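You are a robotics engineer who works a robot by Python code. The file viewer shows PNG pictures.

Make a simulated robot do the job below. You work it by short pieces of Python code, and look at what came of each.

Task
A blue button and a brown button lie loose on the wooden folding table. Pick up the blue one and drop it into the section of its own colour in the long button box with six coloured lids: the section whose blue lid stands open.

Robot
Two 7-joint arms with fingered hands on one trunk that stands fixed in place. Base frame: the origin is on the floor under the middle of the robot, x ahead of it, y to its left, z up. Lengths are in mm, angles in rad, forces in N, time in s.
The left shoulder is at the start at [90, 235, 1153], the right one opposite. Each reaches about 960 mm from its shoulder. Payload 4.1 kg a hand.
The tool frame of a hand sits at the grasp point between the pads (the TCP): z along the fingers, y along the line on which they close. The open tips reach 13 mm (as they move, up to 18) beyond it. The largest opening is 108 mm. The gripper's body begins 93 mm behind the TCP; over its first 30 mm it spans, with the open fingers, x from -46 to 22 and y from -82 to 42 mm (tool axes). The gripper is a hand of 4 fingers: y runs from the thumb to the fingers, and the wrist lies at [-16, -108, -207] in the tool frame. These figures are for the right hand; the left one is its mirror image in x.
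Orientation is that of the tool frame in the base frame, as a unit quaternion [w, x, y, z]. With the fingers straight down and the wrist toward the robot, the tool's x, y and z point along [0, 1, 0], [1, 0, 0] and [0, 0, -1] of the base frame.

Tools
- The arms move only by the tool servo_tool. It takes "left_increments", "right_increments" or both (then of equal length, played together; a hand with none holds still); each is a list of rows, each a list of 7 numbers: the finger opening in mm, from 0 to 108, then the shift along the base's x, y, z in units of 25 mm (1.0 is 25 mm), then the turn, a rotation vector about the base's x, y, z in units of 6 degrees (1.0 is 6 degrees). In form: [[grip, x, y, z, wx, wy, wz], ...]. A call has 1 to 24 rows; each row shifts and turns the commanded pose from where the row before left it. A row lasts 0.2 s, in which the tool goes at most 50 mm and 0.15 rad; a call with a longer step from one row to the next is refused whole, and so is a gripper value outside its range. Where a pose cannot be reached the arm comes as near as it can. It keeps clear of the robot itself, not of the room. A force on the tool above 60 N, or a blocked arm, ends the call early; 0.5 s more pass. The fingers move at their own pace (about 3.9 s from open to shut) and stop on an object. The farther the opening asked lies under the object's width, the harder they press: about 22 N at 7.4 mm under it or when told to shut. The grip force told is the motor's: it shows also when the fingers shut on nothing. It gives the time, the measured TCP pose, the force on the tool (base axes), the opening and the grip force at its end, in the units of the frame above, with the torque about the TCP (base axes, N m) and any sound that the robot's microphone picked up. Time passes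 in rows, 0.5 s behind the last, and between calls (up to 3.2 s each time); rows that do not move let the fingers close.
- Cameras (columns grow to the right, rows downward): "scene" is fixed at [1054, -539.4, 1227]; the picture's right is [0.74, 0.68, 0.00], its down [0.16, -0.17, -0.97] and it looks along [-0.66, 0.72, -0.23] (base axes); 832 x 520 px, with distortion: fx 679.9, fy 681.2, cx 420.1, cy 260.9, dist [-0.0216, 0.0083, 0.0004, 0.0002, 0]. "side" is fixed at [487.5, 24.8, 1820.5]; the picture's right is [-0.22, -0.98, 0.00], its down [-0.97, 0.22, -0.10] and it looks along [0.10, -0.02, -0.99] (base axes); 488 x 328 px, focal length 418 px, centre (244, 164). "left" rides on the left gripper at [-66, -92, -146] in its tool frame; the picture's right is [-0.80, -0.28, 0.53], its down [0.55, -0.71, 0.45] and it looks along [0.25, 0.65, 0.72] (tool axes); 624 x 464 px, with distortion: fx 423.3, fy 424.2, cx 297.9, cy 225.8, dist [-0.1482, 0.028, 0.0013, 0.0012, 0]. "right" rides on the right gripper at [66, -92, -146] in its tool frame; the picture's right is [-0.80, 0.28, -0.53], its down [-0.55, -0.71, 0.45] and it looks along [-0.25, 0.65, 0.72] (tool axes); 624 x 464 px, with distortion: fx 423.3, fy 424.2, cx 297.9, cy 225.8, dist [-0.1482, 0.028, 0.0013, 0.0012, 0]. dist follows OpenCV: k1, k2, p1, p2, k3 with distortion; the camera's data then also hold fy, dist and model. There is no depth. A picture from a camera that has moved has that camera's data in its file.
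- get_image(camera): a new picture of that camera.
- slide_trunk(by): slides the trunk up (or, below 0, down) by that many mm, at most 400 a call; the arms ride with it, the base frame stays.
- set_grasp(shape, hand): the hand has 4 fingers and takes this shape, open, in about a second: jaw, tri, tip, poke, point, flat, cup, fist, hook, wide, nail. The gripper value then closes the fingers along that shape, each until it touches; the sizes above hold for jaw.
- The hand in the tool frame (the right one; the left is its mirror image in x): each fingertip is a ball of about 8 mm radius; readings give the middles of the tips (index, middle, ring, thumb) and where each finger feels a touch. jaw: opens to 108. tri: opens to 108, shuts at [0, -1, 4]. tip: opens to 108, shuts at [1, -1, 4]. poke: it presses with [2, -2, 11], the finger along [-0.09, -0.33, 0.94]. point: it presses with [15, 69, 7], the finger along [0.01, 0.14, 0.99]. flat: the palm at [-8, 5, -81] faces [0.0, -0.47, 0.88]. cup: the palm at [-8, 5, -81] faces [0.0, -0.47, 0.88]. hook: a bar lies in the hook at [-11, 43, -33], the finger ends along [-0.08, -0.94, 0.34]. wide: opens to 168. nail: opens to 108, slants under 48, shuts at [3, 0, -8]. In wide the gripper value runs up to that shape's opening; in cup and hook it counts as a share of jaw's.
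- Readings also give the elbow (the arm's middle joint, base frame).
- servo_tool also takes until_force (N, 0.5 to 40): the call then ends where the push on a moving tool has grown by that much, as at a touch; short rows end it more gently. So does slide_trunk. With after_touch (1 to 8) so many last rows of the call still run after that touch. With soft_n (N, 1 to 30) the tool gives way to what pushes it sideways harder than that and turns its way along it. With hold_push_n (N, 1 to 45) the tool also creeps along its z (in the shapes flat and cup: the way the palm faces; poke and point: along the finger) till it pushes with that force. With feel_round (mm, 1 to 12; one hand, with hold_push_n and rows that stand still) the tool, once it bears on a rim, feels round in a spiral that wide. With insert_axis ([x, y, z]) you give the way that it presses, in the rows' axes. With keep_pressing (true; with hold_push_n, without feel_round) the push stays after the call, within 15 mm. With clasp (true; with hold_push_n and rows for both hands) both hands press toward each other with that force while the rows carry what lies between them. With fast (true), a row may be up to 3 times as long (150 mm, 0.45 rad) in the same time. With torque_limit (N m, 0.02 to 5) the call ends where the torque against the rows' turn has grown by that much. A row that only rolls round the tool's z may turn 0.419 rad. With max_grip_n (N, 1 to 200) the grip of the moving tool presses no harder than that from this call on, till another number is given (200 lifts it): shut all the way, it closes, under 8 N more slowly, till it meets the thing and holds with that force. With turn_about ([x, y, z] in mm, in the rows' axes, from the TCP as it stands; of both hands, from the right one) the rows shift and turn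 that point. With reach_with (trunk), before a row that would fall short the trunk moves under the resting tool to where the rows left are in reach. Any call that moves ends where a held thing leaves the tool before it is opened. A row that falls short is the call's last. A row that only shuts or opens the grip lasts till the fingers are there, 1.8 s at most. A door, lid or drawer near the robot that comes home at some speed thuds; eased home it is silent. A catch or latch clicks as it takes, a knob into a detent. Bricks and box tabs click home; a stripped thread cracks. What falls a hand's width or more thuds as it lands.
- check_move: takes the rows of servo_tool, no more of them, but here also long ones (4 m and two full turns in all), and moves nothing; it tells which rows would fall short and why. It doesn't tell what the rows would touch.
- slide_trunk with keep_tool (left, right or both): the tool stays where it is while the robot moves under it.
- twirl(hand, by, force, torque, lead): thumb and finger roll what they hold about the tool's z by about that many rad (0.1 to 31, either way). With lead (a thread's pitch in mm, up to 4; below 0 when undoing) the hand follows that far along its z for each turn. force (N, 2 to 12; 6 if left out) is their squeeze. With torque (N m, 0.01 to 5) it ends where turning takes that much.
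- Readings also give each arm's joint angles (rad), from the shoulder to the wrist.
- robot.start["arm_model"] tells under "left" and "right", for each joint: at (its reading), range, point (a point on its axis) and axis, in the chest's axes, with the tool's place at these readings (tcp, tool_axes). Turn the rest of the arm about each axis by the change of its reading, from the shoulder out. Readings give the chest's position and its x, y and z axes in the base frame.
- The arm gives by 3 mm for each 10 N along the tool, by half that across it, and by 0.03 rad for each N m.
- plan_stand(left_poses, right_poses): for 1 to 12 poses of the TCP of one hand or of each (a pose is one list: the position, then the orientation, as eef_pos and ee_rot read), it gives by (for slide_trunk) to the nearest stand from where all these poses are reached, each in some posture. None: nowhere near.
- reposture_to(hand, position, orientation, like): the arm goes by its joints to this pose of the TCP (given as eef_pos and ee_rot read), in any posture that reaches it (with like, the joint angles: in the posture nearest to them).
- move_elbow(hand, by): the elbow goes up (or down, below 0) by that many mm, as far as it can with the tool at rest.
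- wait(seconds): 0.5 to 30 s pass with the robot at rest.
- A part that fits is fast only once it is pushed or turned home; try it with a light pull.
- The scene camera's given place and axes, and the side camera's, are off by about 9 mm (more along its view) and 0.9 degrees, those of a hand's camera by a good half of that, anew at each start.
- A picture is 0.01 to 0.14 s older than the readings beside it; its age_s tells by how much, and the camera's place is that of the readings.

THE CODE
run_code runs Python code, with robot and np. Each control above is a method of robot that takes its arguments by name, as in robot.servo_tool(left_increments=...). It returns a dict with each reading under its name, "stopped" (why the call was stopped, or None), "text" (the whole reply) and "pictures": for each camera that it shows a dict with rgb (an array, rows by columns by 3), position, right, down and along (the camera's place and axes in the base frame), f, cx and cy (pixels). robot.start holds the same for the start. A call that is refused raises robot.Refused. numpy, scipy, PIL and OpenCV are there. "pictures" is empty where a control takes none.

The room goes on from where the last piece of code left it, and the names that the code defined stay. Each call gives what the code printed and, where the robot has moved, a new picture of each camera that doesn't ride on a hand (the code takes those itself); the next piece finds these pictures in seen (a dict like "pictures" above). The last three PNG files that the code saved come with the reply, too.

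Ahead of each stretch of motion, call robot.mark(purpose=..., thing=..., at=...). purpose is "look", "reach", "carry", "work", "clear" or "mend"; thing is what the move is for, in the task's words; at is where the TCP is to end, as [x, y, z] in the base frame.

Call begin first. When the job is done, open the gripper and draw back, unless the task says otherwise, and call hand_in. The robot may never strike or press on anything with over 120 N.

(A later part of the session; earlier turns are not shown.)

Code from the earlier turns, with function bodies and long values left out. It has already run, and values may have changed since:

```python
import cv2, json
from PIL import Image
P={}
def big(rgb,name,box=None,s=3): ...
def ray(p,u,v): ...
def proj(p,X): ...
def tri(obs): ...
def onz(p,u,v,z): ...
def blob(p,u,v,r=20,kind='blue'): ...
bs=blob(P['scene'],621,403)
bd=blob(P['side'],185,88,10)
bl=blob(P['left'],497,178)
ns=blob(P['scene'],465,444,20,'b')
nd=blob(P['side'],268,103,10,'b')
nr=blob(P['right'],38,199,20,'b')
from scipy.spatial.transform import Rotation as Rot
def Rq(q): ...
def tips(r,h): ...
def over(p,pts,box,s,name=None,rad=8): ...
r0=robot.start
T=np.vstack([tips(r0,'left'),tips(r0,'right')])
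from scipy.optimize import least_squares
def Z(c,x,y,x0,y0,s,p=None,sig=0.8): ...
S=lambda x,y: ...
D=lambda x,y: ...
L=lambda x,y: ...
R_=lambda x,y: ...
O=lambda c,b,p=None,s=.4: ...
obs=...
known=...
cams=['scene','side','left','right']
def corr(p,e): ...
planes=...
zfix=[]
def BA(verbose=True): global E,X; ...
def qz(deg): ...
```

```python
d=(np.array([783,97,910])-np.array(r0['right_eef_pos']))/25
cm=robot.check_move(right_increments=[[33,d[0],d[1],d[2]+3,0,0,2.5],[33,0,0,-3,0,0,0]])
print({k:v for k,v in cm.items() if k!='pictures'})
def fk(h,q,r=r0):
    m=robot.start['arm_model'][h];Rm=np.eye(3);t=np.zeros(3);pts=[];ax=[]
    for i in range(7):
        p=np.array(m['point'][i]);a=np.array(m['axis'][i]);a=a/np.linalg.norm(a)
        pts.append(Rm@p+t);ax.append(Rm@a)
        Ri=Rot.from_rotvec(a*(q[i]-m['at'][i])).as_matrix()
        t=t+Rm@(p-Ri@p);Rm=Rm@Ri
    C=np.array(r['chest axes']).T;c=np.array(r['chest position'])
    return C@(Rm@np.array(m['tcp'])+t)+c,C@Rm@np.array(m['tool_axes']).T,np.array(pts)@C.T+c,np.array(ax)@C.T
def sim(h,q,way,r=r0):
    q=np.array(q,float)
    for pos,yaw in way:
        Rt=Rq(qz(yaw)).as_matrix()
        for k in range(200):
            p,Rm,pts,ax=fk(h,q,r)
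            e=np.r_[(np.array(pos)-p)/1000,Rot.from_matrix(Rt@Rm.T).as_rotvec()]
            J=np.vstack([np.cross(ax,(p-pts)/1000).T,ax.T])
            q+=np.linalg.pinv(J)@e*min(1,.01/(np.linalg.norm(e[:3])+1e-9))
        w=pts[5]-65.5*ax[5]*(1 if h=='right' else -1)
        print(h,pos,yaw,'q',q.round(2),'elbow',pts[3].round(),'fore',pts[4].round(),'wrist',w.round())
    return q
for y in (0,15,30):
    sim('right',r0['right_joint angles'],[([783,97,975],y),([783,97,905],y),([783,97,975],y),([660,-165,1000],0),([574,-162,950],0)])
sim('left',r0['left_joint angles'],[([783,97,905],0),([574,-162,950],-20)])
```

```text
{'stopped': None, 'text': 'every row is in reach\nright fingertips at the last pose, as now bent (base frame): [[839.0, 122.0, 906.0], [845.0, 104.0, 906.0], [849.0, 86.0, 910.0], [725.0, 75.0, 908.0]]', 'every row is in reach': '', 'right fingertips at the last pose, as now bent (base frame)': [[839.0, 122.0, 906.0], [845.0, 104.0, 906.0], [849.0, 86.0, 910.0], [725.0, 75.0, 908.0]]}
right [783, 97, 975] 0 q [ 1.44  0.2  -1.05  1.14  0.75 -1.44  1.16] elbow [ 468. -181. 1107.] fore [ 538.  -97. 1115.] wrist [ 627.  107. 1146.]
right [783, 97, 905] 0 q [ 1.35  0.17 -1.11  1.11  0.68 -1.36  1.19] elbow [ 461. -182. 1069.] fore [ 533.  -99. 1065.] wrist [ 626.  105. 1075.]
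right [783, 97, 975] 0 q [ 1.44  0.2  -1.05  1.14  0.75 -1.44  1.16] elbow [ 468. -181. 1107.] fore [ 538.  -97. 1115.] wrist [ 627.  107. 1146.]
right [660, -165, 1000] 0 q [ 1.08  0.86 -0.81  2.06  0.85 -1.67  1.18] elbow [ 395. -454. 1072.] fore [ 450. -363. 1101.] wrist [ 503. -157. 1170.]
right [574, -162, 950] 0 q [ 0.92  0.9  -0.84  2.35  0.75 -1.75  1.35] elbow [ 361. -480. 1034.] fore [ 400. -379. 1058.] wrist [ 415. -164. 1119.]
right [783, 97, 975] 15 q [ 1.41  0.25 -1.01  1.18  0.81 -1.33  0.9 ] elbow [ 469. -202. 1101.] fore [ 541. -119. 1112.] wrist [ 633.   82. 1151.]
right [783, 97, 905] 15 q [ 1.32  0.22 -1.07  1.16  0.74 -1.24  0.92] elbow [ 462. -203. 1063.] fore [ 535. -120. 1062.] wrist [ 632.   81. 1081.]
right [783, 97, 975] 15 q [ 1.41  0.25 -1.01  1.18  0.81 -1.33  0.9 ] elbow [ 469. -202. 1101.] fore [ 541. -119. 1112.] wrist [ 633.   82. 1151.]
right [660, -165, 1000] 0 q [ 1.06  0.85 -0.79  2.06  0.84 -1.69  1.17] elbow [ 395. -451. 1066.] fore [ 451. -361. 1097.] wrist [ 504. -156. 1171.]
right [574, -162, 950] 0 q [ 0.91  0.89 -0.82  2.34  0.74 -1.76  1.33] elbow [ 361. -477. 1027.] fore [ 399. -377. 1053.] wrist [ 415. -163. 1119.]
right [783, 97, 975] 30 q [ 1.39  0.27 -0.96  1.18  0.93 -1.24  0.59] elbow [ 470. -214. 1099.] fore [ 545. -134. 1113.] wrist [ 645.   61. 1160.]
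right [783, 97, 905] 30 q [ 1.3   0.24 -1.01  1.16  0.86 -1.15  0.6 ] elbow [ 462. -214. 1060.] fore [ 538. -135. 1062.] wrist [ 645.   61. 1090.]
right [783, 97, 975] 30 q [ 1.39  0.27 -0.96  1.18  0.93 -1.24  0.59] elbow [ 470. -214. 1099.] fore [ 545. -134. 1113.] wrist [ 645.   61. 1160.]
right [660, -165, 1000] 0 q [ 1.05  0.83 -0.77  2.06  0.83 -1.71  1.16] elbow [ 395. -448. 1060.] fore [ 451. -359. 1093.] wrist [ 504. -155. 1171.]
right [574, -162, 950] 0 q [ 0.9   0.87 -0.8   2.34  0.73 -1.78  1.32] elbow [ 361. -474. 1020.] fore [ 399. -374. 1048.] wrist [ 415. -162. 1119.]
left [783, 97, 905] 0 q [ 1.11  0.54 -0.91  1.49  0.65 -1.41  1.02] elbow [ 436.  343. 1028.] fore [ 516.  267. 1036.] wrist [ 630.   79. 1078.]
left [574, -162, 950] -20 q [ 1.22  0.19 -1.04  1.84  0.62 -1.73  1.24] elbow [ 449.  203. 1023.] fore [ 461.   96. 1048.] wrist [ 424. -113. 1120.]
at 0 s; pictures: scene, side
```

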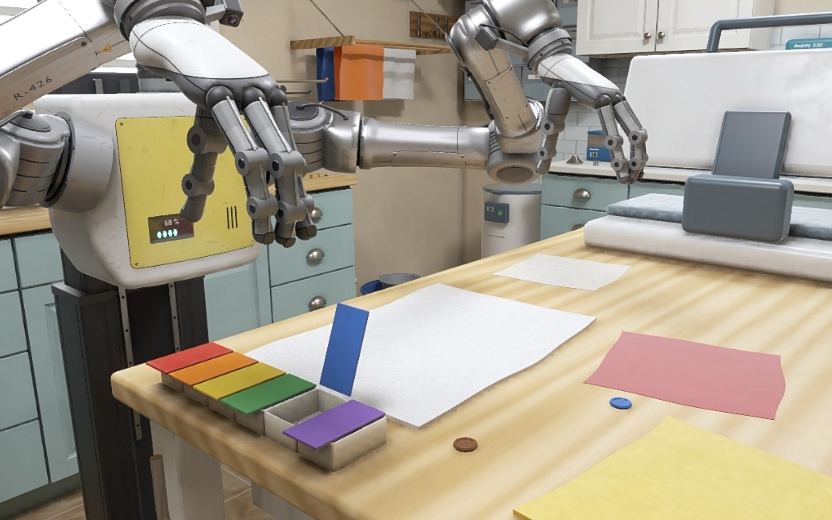

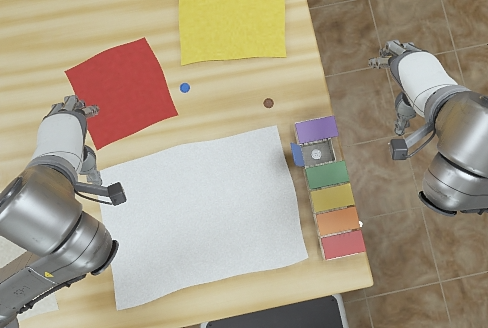

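```python
robot.mark(purpose='reach',thing='blue button',at=[783,99,906])
r=robot.set_grasp(shape='nail',hand='left');print(r['text'])
def rows_path(pts,n,grip,yaw=0):
    # smooth Bezier through control points, eased
    from math import comb
    pts=np.array(pts,float);m=len(pts)-1
    tt=np.linspace(0,1,400);B=sum(comb(m,i)*((1-tt)**(m-i)*tt**i)[:,None]*pts[i] for i in range(m+1))
    s=np.r_[0,np.cumsum(np.linalg.norm(np.diff(B,axis=0),axis=1))];s/=s[-1]
    u=np.linspace(0,1,n+1);u=u*u*(3-2*u)
    W=np.stack([np.interp(u,s,B[:,k]) for k in range(3)],1)
    return [[float(grip),*map(float,(W[i+1]-W[i])/25),0,0,float(yaw*(u[i+1]-u[i])/6)] for i in range(n)],W
p0=np.array(r['left_eef_pos'])
rows,W=rows_path([p0,[770,112,1090],[783,100,1020],[783,100,945]],18,33,-10)
print(robot.check_move(left_increments=rows)['text'])
r=robot.servo_tool(left_increments=rows);print(r['text'])
r1=r
P1={c:robot.get_image(camera=c)['pictures'][c] for c in ['left','scene','side']}
T1=tips(r,'left');print(T1.round(1))
over(corr(P1['left'],E['left']),list(T1)+[X['blue']],(0,0,624,464),3,'c.png');
over(corr(P1['scene'],E['scene']),list(T1)+[X['blue']],(500,230,740,430),5,'d.png');
```

```text
clock: 0.9
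left_eef_pos: [644.3, 245.3, 1126.9]
left_ee_rot: [-0.001, 0.707, 0.707, 0.0]
left_contact_force: [-0.8, -0.4, 0.0]
left_ft_torque: [-0.01, 0.02, 0.0]
left_finger_gap: 103.8
left_grip_force: 0.1
left_shape: nail
left_fingertips: [[-1.3, 60.0, 4.2], [10.1, -3.9, -45.7], [27.6, -7.8, -56.6], [6.5, -60.9, 2.3]]
left_joint angles: [1.152, 0.995, -0.511, 2.059, 1.101, -1.845, 1.023]
left_elbow: [379.3, 485.6, 1127.0]
right_eef_pos: [625.3, -250.7, 1135.7]
right_ee_rot: [0.0, 0.707, 0.707, -0.001]
right_contact_force: [0.0, 0.4, -0.1]
right_ft_torque: [-0.02, -0.02, -0.01]
right_finger_gap: 108.0
right_grip_force: 0.0
right_shape: jaw
right_fingertips: [[8.6, 60.9, 4.1], [-10.1, 62.5, 4.4], [-27.9, 62.2, 0.1], [-6.7, -60.4, 2.2]]
right_joint angles: [1.166, 1.063, -0.522, 2.114, 1.168, -1.827, 1.066]
right_elbow: [367.5, -502.7, 1145.3]
trunk travel left (down, up): [-647.0, 293.0]
chest position: [4.2, -0.4, 1140.1]
chest axes: [[1.0, 0.0, -0.0043], [0.0, 1.0, 0.0001], [0.0043, -0.0001, 1.0]]
every row is in reach
left fingertips at the last pose, as now bent (base frame): [[841.0, 89.0, 942.0], [779.0, 111.0, 992.0], [778.0, 128.0, 1003.0], [723.0, 118.0, 944.0]]
clock: 5.7
left_eef_pos: [780.8, 100.8, 946.6]
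left_ee_rot: [-0.002, 0.766, 0.642, 0.0]
left_contact_force: [0.8, -0.8, 0.5]
left_ft_torque: [-0.03, -0.01, -0.01]
left_finger_gap: 32.6
left_grip_force: 0.0
left_shape: nail
left_fingertips: [[-0.6, 23.6, -8.2], [9.9, -3.6, -50.4], [27.6, -6.8, -59.9], [1.4, -25.0, -9.3]]
left_joint angles: [1.164, 0.62, -0.901, 1.553, 0.799, -1.374, 0.864]
left_elbow: [436.9, 365.4, 1062.1]
right_eef_pos: [625.6, -250.6, 1134.2]
right_ee_rot: [0.0, 0.707, 0.707, -0.001]
right_contact_force: [0.0, 0.6, 0.2]
right_ft_torque: [-0.02, 0.0, 0.01]
right_finger_gap: 108.0
right_grip_force: 0.0
right_shape: jaw
right_fingertips: [[8.6, 60.9, 4.1], [-10.1, 62.5, 4.4], [-27.9, 62.2, 0.1], [-6.7, -60.4, 2.2]]
right_joint angles: [1.161, 1.065, -0.522, 2.119, 1.166, -1.826, 1.068]
right_elbow: [360.9, -502.7, 1143.6]
left joints allow a turn about the tool's z of: [1.571, -1.745]
trunk travel left (down, up): [-647.0, 293.0]
chest position: [5.8, -0.8, 1142.5]
chest axes: [[1.0, 0.0, -0.0047], [0.0, 1.0, 0.0007], [0.0047, -0.0007, 1.0]]
[[ 804.    96.1  954.7]
 [ 779.1  111.   997. ]
 [ 779.1  129.  1006.6]
 [ 756.5  106.5  956. ]]
at 6 s; pictures: scene, side, c.png, d.png
```

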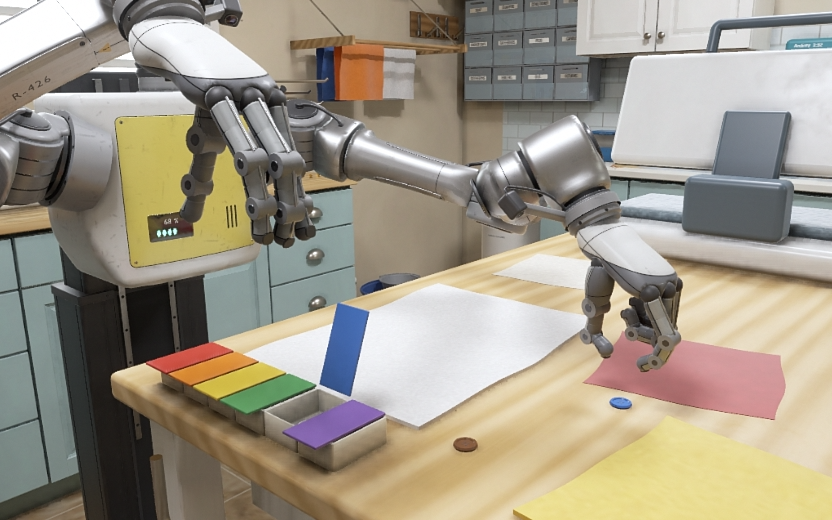

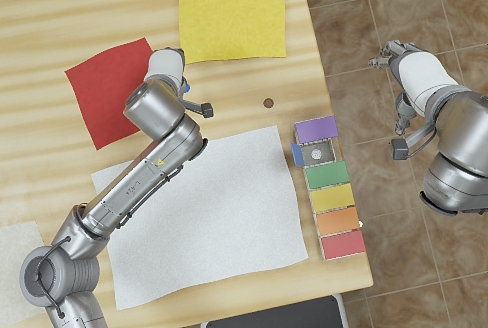

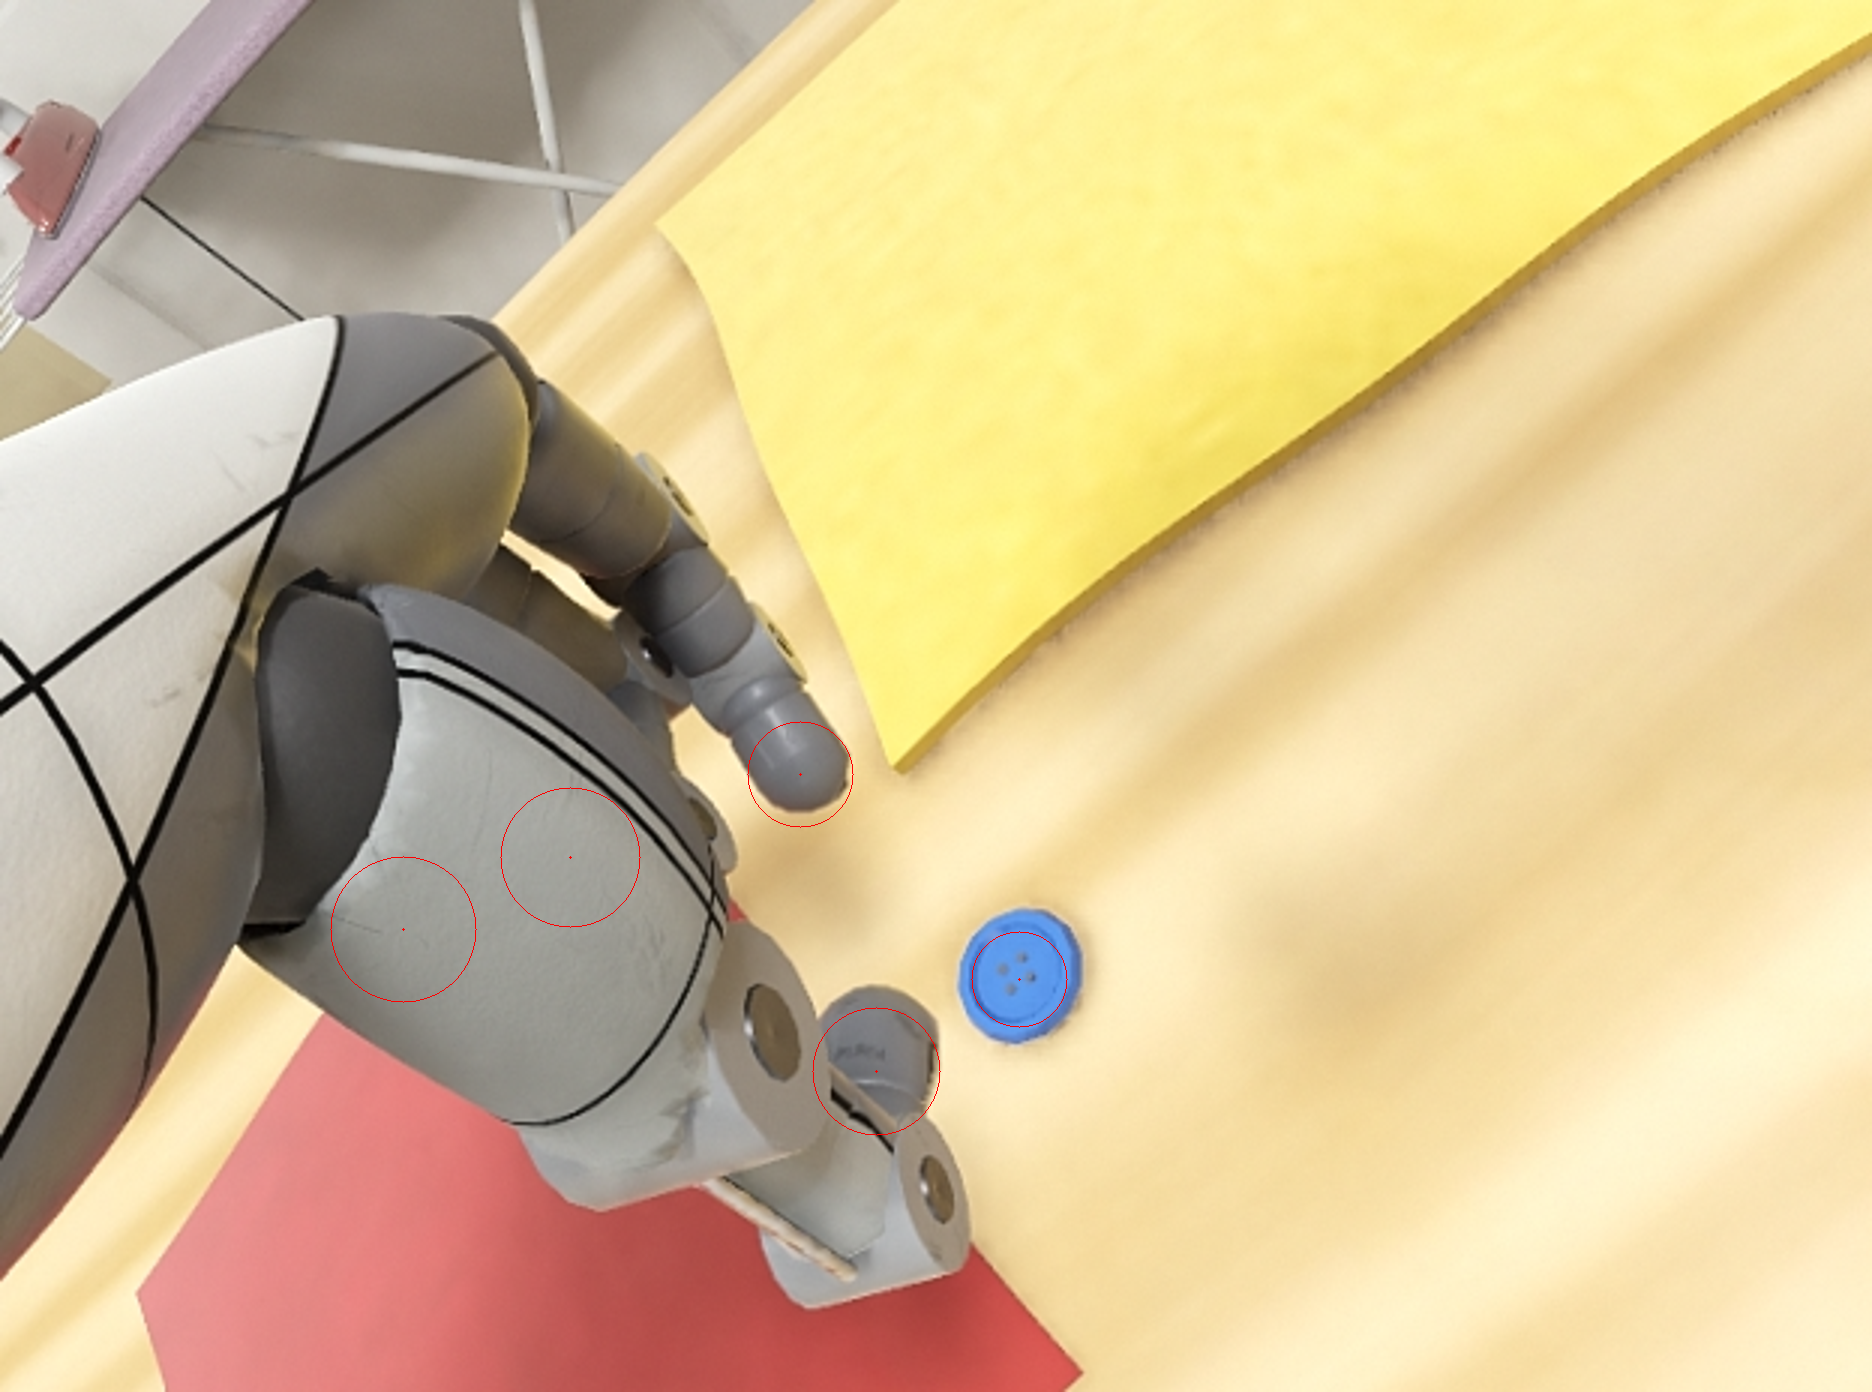

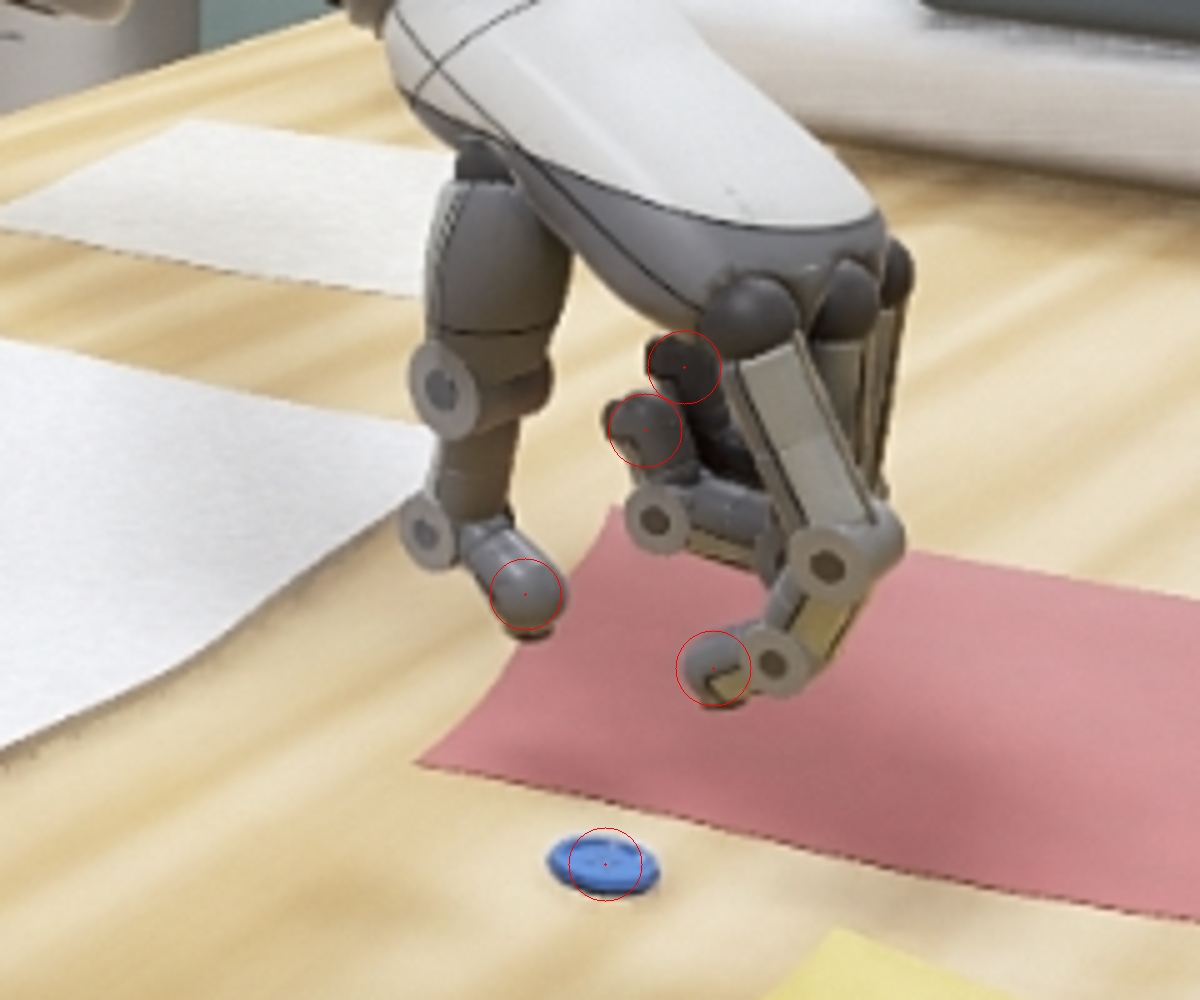

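```python
b1=blob(P1['left'],340,325,35);print(b1)
obs['blue'].append(O('left',b1,P1['left'],.8))
obs['yel1'].append(Z('left',892,766,0,0,3,P1['left'],1.2))
obs['red1'].append(Z('left',1083,1373,0,0,3,P1['left'],1.2))
known+= [(T1[0],Z('left',798,760,0,0,3,P1['left'],2)),(T1[3],Z('left',878,1046,0,0,3,P1['left'],3)),(T1[3],Z('scene',530,594,500,230,5,P1['scene'],.8)),(T1[0],Z('scene',718,666,500,230,5,P1['scene'],.8))]
BA()
mid=(T1[0]+T1[3])/2+Rq(r1['left_ee_rot']).apply([-.6,0,0])
dxy=X['blue'][:2]-mid[:2];print(dxy)
assert np.linalg.norm(dxy)<8
p0=np.array(r1['left_eef_pos']);p1=np.r_[p0[:2]+dxy,X['blue'][2]+2.5]
robot.mark(purpose='reach',thing='blue button',at=[float(p1[0]),float(p1[1]),901])
rows,W=rows_path([p0,[p1[0],p1[1],930],p1],7,33)
r=robot.servo_tool(left_increments=rows);print(r['left_eef_pos'],r['left_contact_force'],r['stopped'])
r=robot.servo_tool(left_increments=[[33,0,0,0,0,0,0]]*6,hold_push_n=3);print(r['text'])
r2=r
def look(r,box=(500,280,740,440),pts=[]):
    Pn={c:robot.get_image(camera=c)['pictures'][c] for c in ['left','scene','side']}
    Tn=tips(r,'left');print(Tn.round(1),((Tn[0]+Tn[3])/2).round(1))
    over(corr(Pn['left'],E['left']),pts,(0,0,624,464),2,'c.png',1);
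    over(corr(Pn['scene'],E['scene']),pts,box,5,'d.png',1);
    return Pn
P2=look(r)
```

```text
(np.float64(339.4167832167832), np.float64(324.7755244755245), np.int64(41), np.int64(45), np.int64(1430))
cost 22.476482194711046 sd blue [0.6 0.7 0.7]
scene [  3.7   3.  -10.8] [-0.52  1.07  0.81]
side [-0.3 -3.8 -3.4] [ 0.06  0.09 -0.93]
left [ 3.7  1.4 -1. ] [-0.13  0.11  0.14]
right [-2.4 10.5  2.4] [-0.49 -0.1   0.05]
blue [781.7  97.8 903.5]
brown [708.9 -80.1 903. ]
red1 [724.4 123.2 901.7]
red2 [681.9 314.4 901.7]
red3 [875.1 356.1 901.8]
red4 [917.8 164.4 901.8]
yel1 [833.1  95.7 905.8]
yel2 [ 804.  -141.3  906.1]
white [655.4 -86.1 905.4]
purpFR [ 645.9 -209.6  932.2]
purpFL [ 646.3 -123.8  932.1]
purpNR [ 600.8 -209.5  931.9]
purpNL [ 601.8 -124.   932.1]
lidtopF [ 596.3  -93.4 1015.1]
lidtopN [ 551.2  -93.5 1015.2]
cornerNR [ 547.6 -191.7  929.4]
cornerFR [ 599.2 -192.5  931.7]
greenFR [ 545.5 -209.2  932.3]
greenFL [ 545.7 -124.2  931.9]
wbtn [ 573.2 -157.6  909.6]
redNR [ 350.3 -210.4  932.1]
redNL [ 351.4 -122.8  932.1]
[ 1.65152802 -2.93174452]
[784.7, 97.1, 905.6] [-0.6, 0.3, -0.5] None
clock: 9.0
left_eef_pos: [782.5, 97.4, 900.6]
left_ee_rot: [-0.001, 0.766, 0.643, -0.001]
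left_contact_force: [0.1, 1.2, 3.6]
left_mean force: [0.24, 0.03, 1.11]
left_ft_torque: [0.02, -0.06, 0.01]
left_finger_gap: 33.1
left_grip_force: 0.0
left_shape: nail
left_fingertips: [[-0.6, 23.6, -8.2], [9.9, -3.6, -50.4], [27.6, -6.8, -59.9], [0.0, -25.6, -8.9]]
left_touch: [[-5.0, 20.7, 0.0], -, -, -]
left_joint angles: [1.121, 0.6, -0.949, 1.522, 0.75, -1.3, 0.883]
left_elbow: [433.0, 362.0, 1041.1]
right_eef_pos: [625.5, -250.5, 1134.2]
right_ee_rot: [0.0, 0.707, 0.707, -0.001]
right_contact_force: [-0.1, -0.2, -1.1]
right_mean force: [0.0, -0.05, 0.03]
right_ft_torque: [0.04, 0.03, 0.01]
right_finger_gap: 108.0
right_grip_force: 0.0
right_shape: jaw
right_fingertips: [[8.6, 60.9, 4.1], [-10.1, 62.5, 4.4], [-27.9, 62.2, 0.1], [-6.7, -60.4, 2.2]]
right_joint angles: [1.164, 1.063, -0.522, 2.115, 1.168, -1.827, 1.066]
right_elbow: [364.6, -506.7, 1142.5]
left joints allow a turn about the tool's z of: [1.396, -1.745]
trunk travel left (down, up): [-647.0, 293.0]
chest position: [4.7, -1.0, 1139.4]
chest axes: [[1.0, 0.0001, -0.0043], [-0.0001, 1.0, 0.0006], [0.0043, -0.0006, 1.0]]
[[805.7  92.7 908.7]
 [780.8 107.8 951. ]
 [780.8 125.7 960.5]
 [757.3 101.8 909.6]] [781.5  97.3 909.2]
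at 9 s; pictures: scene, side, c.png, d.png
```

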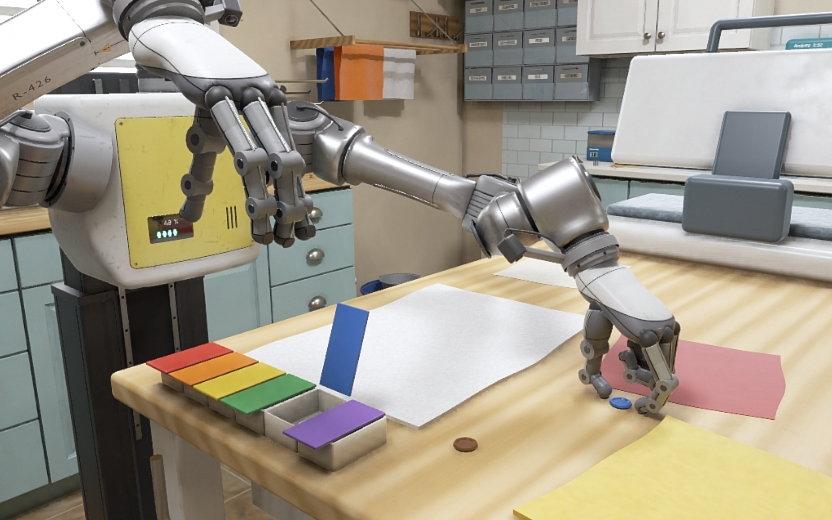

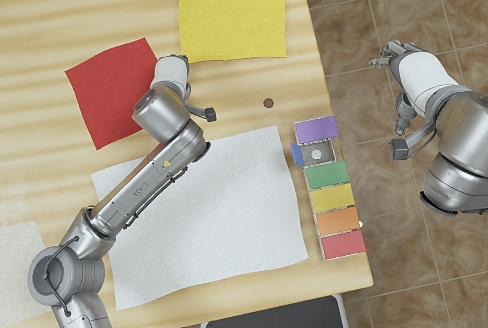

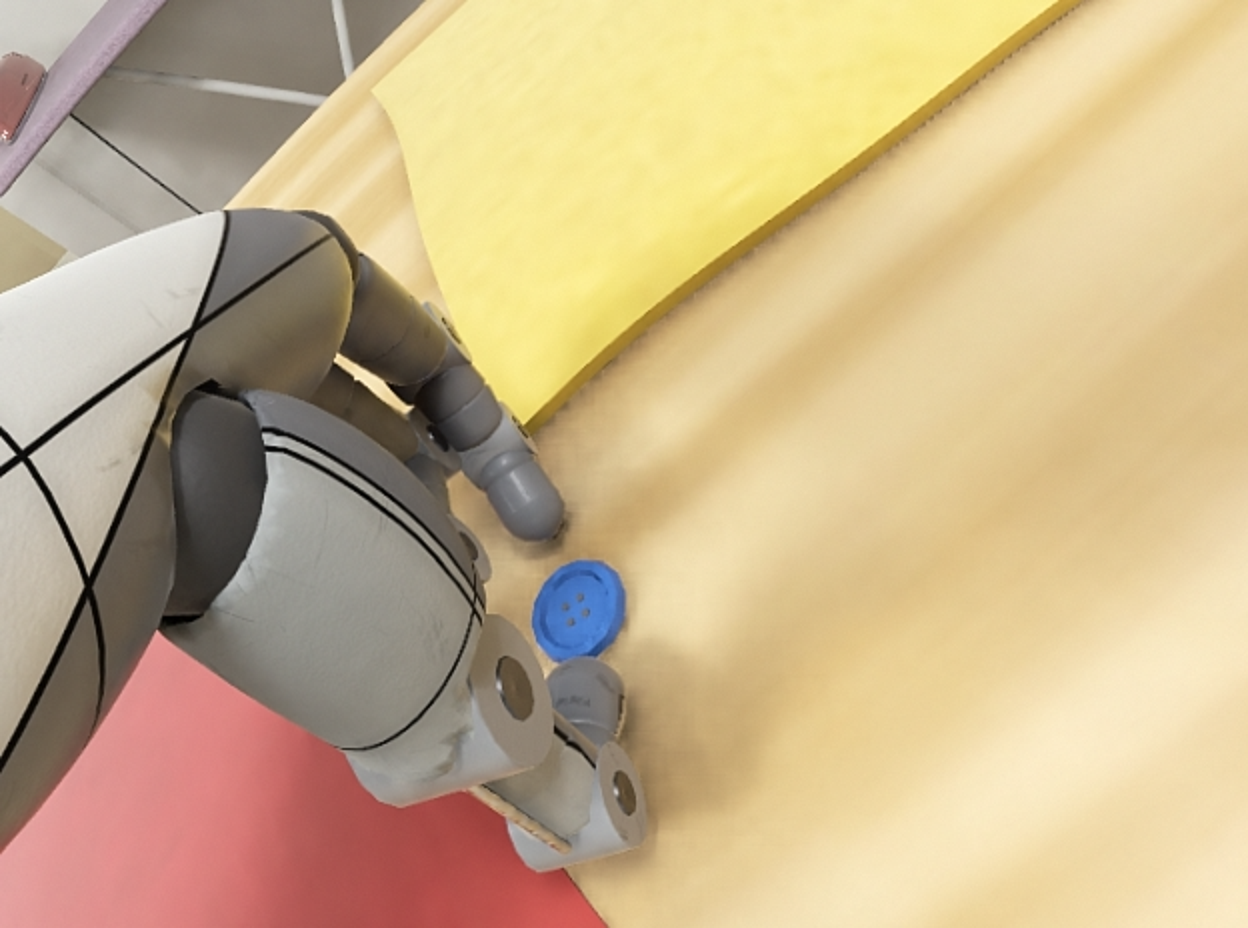

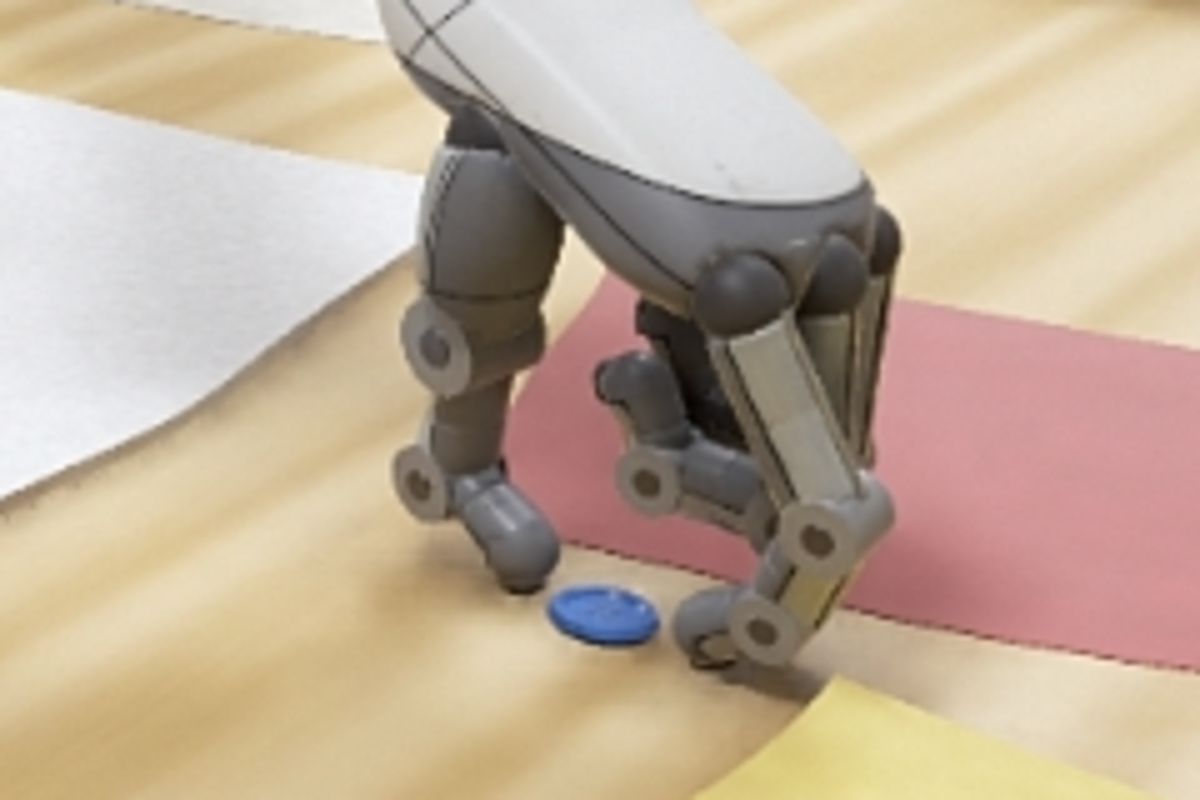

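```python
r=robot.servo_tool(left_increments=[[0,0,0,0,0,0,0]]*3,hold_push_n=3,max_grip_n=5)
def brief(r): print('\n'.join(l for l in r['text'].split('\n') if not l.startswith(('right','chest','trunk'))),'\n')
brief(r)
if r['left_grip_force']>3 and 10<r['left_finger_gap']<27:
    robot.mark(purpose='carry',thing='blue button',at=[782,97,933])
    r=robot.servo_tool(left_increments=[[0,0,0,8/25,0,0,0]]*4);brief(r)
r3=r
P3=look(r,(500,260,740,430))
```

```text
clock: 10.8
left_eef_pos: [783.2, 97.3, 902.3]
left_ee_rot: [-0.001, 0.766, 0.642, -0.001]
left_contact_force: [0.1, 1.4, 3.4]
left_mean force: [-0.05, 0.31, 2.85]
left_ft_torque: [0.0, 0.04, 0.0]
left_finger_gap: 17.5
left_grip_force: 4.7
left_shape: nail
left_fingertips: [[-2.0, 17.2, -7.3], [8.9, -4.1, -59.2], [27.3, -6.9, -66.6], [-1.3, -16.3, -8.4]]
left_touch: [[0.1, 13.0, -1.4], -, -, [-1.8, -10.6, -2.2]]
left_joint angles: [1.122, 0.6, -0.948, 1.522, 0.754, -1.302, 0.88]
left_elbow: [435.7, 366.5, 1039.7]
left joints allow a turn about the tool's z of: [1.396, -1.745] 

clock: 12.1
left_eef_pos: [784.0, 98.0, 932.2]
left_ee_rot: [-0.002, 0.766, 0.642, -0.002]
left_contact_force: [0.2, 0.1, 0.0]
left_ft_torque: [0.02, 0.0, 0.02]
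left_finger_gap: 15.4
left_grip_force: 3.1
left_shape: nail
left_fingertips: [[-2.3, 16.1, -6.7], [8.4, -3.3, -57.4], [26.9, -6.0, -66.2], [-1.0, -15.0, -9.4]]
left_touch: [[-3.4, 11.9, -0.1], -, -, [-0.5, -10.2, -1.2]]
left_joint angles: [1.159, 0.613, -0.923, 1.538, 0.791, -1.349, 0.871]
left_elbow: [438.6, 364.0, 1055.2]
left joints allow a turn about the tool's z of: [1.571, -1.745] 

[[799.5  92.9 938.8]
 [782.5 106.8 989.6]
 [783.2 125.5 998.4]
 [769.1  99.6 941.7]] [784.3  96.3 940.2]
at 12 s; pictures: scene, side, c.png, d.png
```

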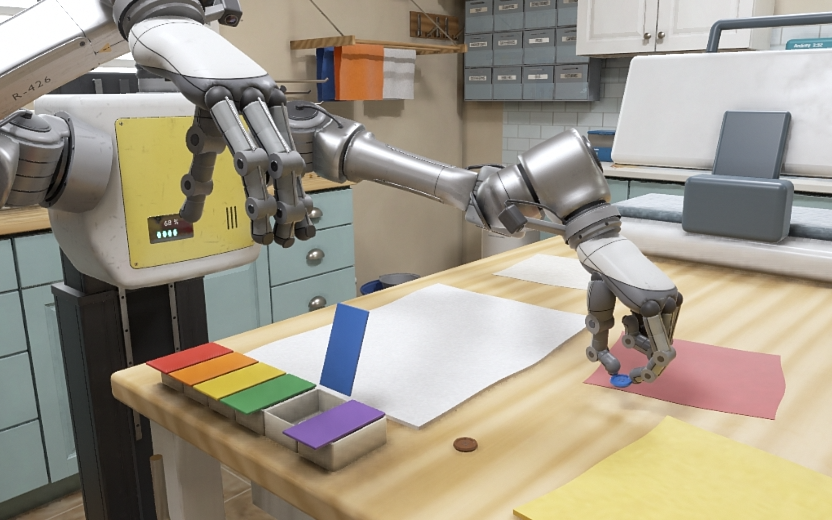

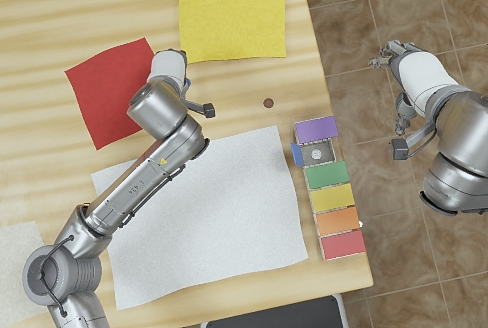

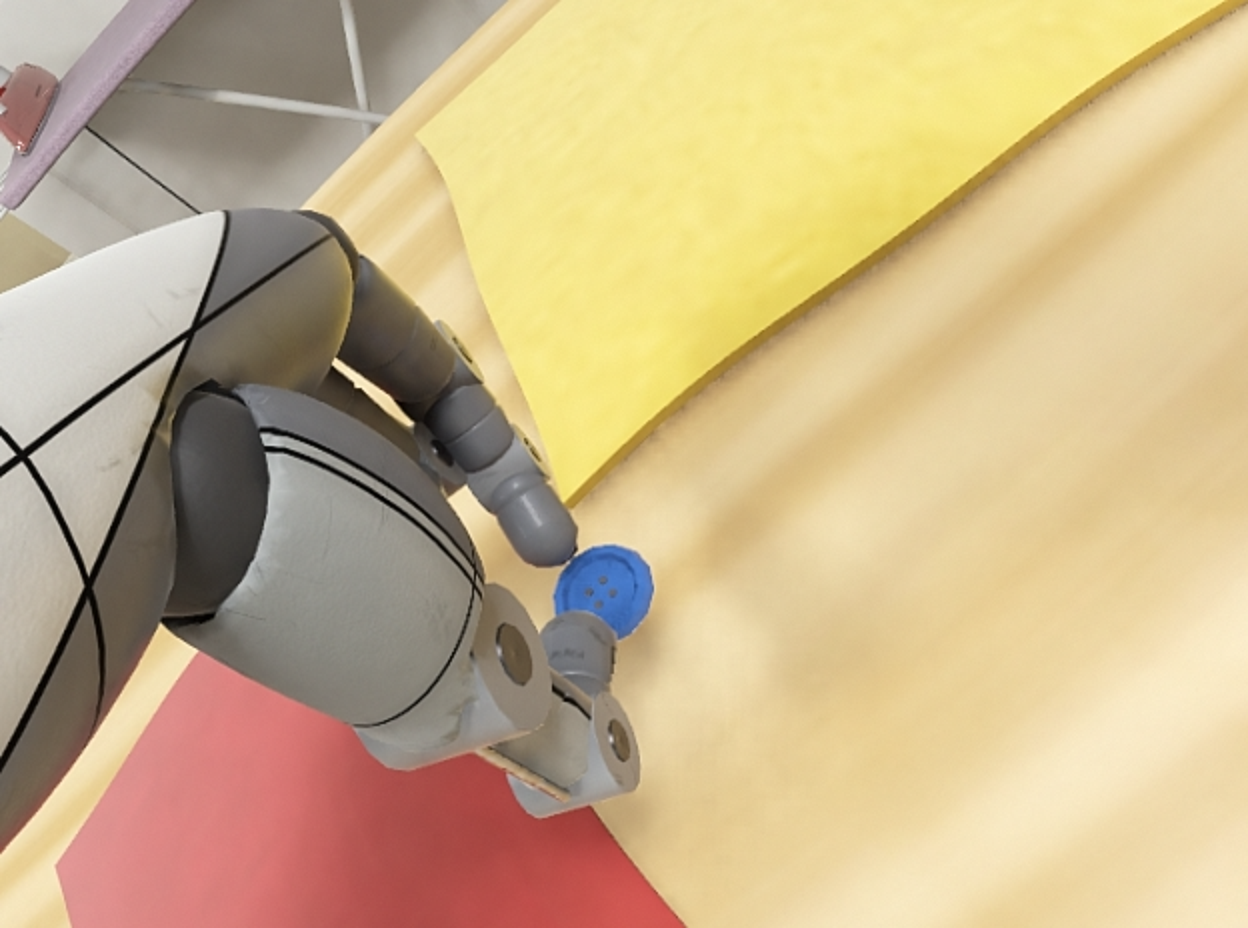

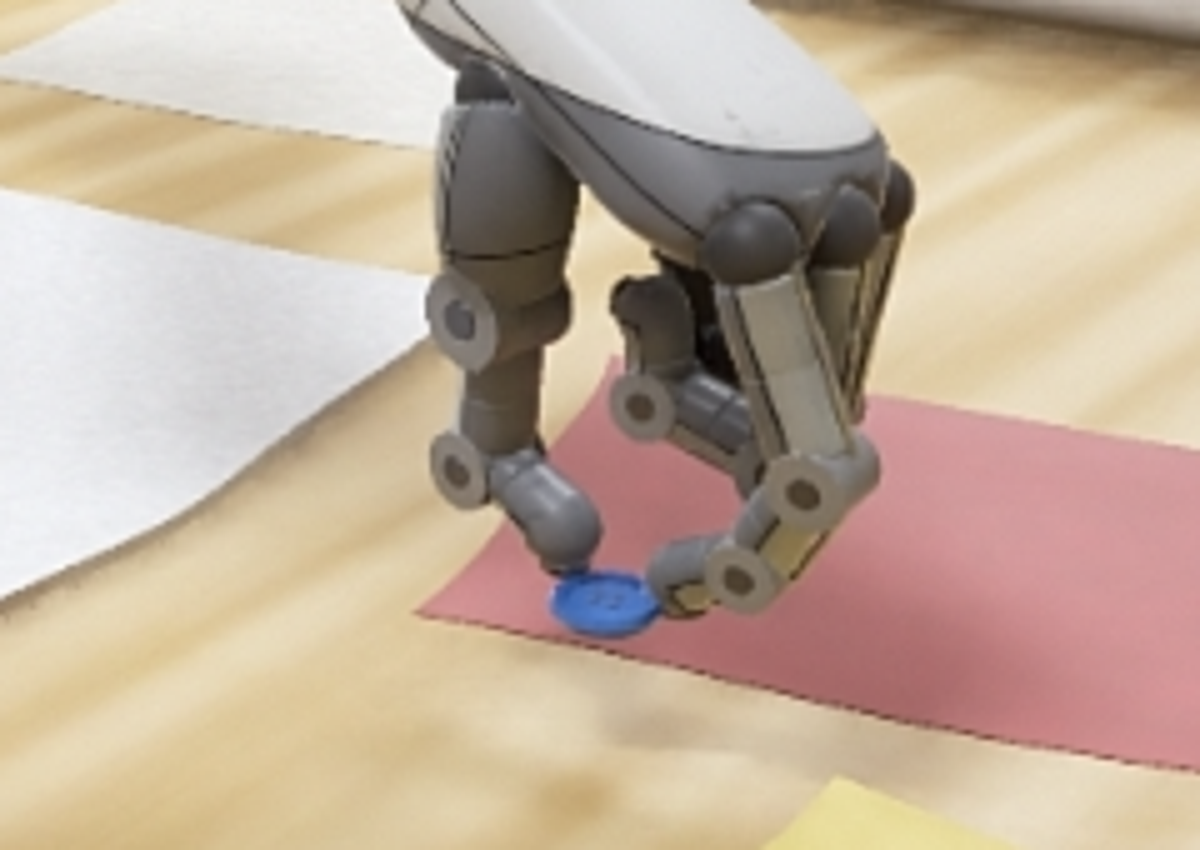

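```python
def held(Pn,r):
    pl=corr(Pn['left'],E['left']);ps=corr(Pn['scene'],E['scene'])
    u=proj(ps,r['left_eef_pos'])[0]
    a=np.asarray(pl['rgb']).astype(float)[255:345,255:350];m=(a[...,2]-a[...,0]>60);ys,xs=np.nonzero(m)
    print('hand cam blob',xs.mean()+255,ys.mean()+255,m.sum())
held(P3,r3)
g=robot.get_image(camera='left');print(g['text'])
P4=look(r3,(560,330,680,420));held(P4,r3)
Xb,e=tri([(corr(P3['left'],E['left']),(601.5+.5)/2-.5,(592+.5)/2-.5),(corr(P3['scene'],E['scene']),500+606.5/5-.5,260+600.5/5-.5)])
print(Xb,e,Rq(r3['left_ee_rot']).inv().apply(Xb-np.array(r3['left_eef_pos'])))
big(P4['left']['rgb'],'c.png',(230,220,360,360),8)
```

```text
hand cam blob 303.0769230769231 293.1081081081081 1443
taken
[[799.5  92.9 938.8]
 [782.5 106.8 989.6]
 [783.2 125.5 998.4]
 [769.1  99.6 941.7]] [784.3  96.3 940.2]
hand cam blob 303.0837404047453 293.03489183531053 1433
[782.8  91.4 931.8] [0.4, 0.4] [-6.70794612 -0.02571076  0.40348213]
at 12 s; pictures: d.png, c.png
```

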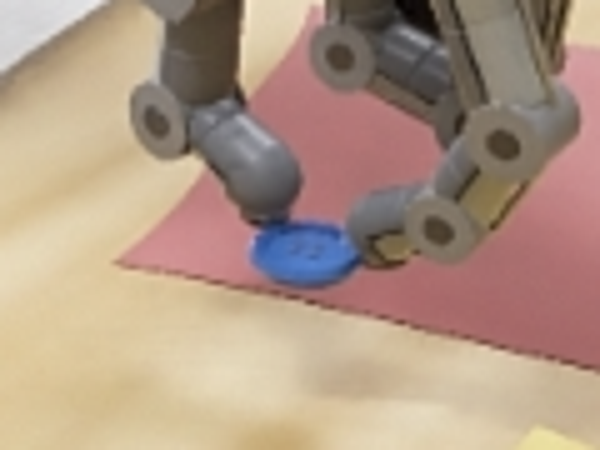

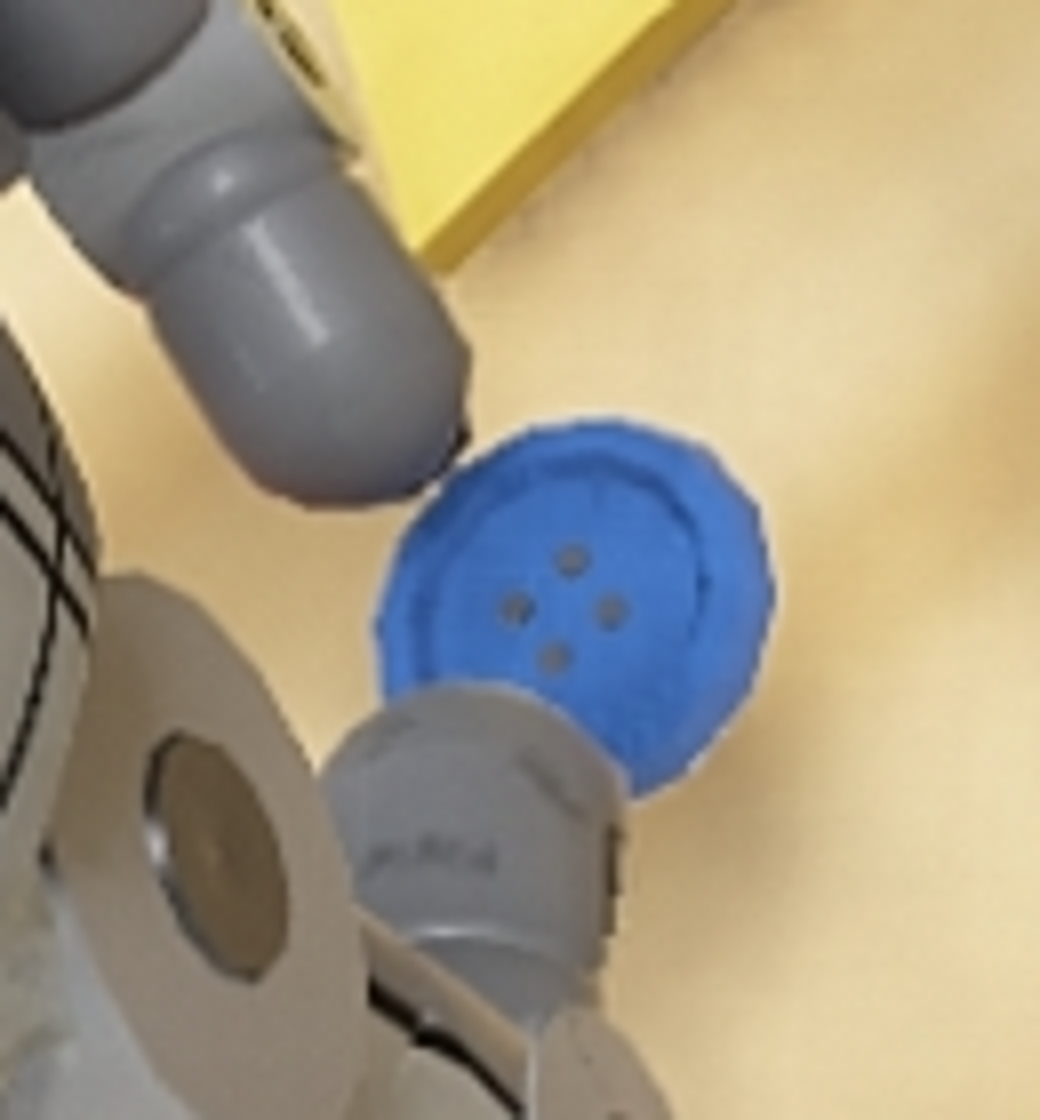

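```python
off=Rq(r3['left_ee_rot']).apply([-6.7,0,0])
goal=np.array([573.5,-163.5,948])-np.r_[off[:2],0];print(goal)
p0=np.array(r3['left_eef_pos'])
rows,W=rows_path([p0,[765,-10,950],[735,-170,956],[690,-162,956],goal],24,0)
print(W.round())
sph=[([42,25,-85],10),([35,35,-40],12),([29,5,-45],12),([27,-6,-66],9),([0,-42,-25],13),([2,-45,-58],15),([8,-40,-90],22),([38,-10,-110],14),([0,-15,-9],9),([-66,-92,-146],28),([16,-108,-207],50),([-16,-160,-173],60)]
lid=np.array([[x,-125.5+t*31,932+t*83] for x in np.linspace(550,597,12) for t in np.linspace(0,1,20)])
Rm=Rq(r3['left_ee_rot'])
print([round(min(np.linalg.norm(lid-(w+Rm.apply(c)),axis=1).min()-rr for c,rr in sph)) for w in W])
ps=corr(P3['scene'],E['scene']);o,d=ray(ps,572,128);print('wrist top',o+d*(138-o[1])/d[1])
print(robot.check_move(left_increments=rows)['text'])
sim('left',r3['left_joint angles'],[(list(W[i].round()),-10) for i in (8,12,16,20,24)],r3);
```

```text
[ 574.67102174 -156.90312976  948.        ]
[[ 784.   98.  932.]
 [ 784.   96.  933.]
 [ 783.   91.  933.]
 [ 781.   82.  935.]
 [ 779.   70.  936.]
 [ 776.   56.  938.]
 [ 773.   39.  940.]
 [ 769.   21.  942.]
 [ 765.    1.  944.]
 [ 760.  -21.  946.]
 [ 753.  -43.  948.]
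 [ 746.  -65.  950.]
 [ 737.  -87.  951.]
 [ 725. -109.  952.]
 [ 711. -128.  953.]
 [ 694. -142.  954.]
 [ 674. -152.  953.]
 [ 654. -157.  953.]
 [ 635. -158.  952.]
 [ 618. -158.  951.]
 [ 603. -158.  950.]
 [ 591. -158.  949.]
 [ 582. -157.  949.]
 [ 577. -157.  948.]
 [ 575. -157.  948.]]
[151, 149, 145, 138, 129, 118, 106, 94, 83, 74, 65, 56, 52, 51, 54, 48, 36, 28, 27, 26, 19, 14, 13, 13, 13]
wrist top [ 687.22060171  138.         1187.6254714 ]
every row is in reach
left fingertips at the last pose, as now bent (base frame): [[590.0, -162.0, 955.0], [573.0, -148.0, 1005.0], [573.0, -130.0, 1013.0], [560.0, -156.0, 956.0]]
left [np.float64(765.0), np.float64(1.0), np.float64(944.0)] -10 q [ 1.24  0.45 -0.97  1.48  0.74 -1.41  0.98] elbow [ 458.  295. 1060.] fore [ 527.  210. 1072.] wrist [ 612.    8. 1118.]
left [np.float64(737.0), np.float64(-87.0), np.float64(951.0)] -10 q [ 1.31  0.29 -1.01  1.43  0.7  -1.47  1.09] elbow [ 465.  231. 1066.] fore [ 523.  138. 1078.] wrist [ 582.  -74. 1123.]
left [np.float64(674.0), np.float64(-152.0), np.float64(953.0)] -10 q [ 1.32  0.19 -1.05  1.52  0.66 -1.59  1.23] elbow [ 461.  190. 1060.] fore [ 500.   88. 1074.] wrist [ 518. -130. 1123.]
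left [np.float64(603.0), np.float64(-158.0), np.float64(950.0)] -10 q [ 1.27  0.18 -1.06  1.74  0.62 -1.75  1.36] elbow [ 455.  194. 1039.] fore [ 473.   87. 1059.] wrist [ 446. -128. 1118.]
left [np.float64(575.0), np.float64(-157.0), np.float64(948.0)] -10 q [ 1.25  0.18 -1.07  1.83  0.61 -1.82  1.41] elbow [ 453.  195. 1031.] fore [ 462.   87. 1052.] wrist [ 419. -123. 1116.]
at 12 s; pictures: scene, side
```

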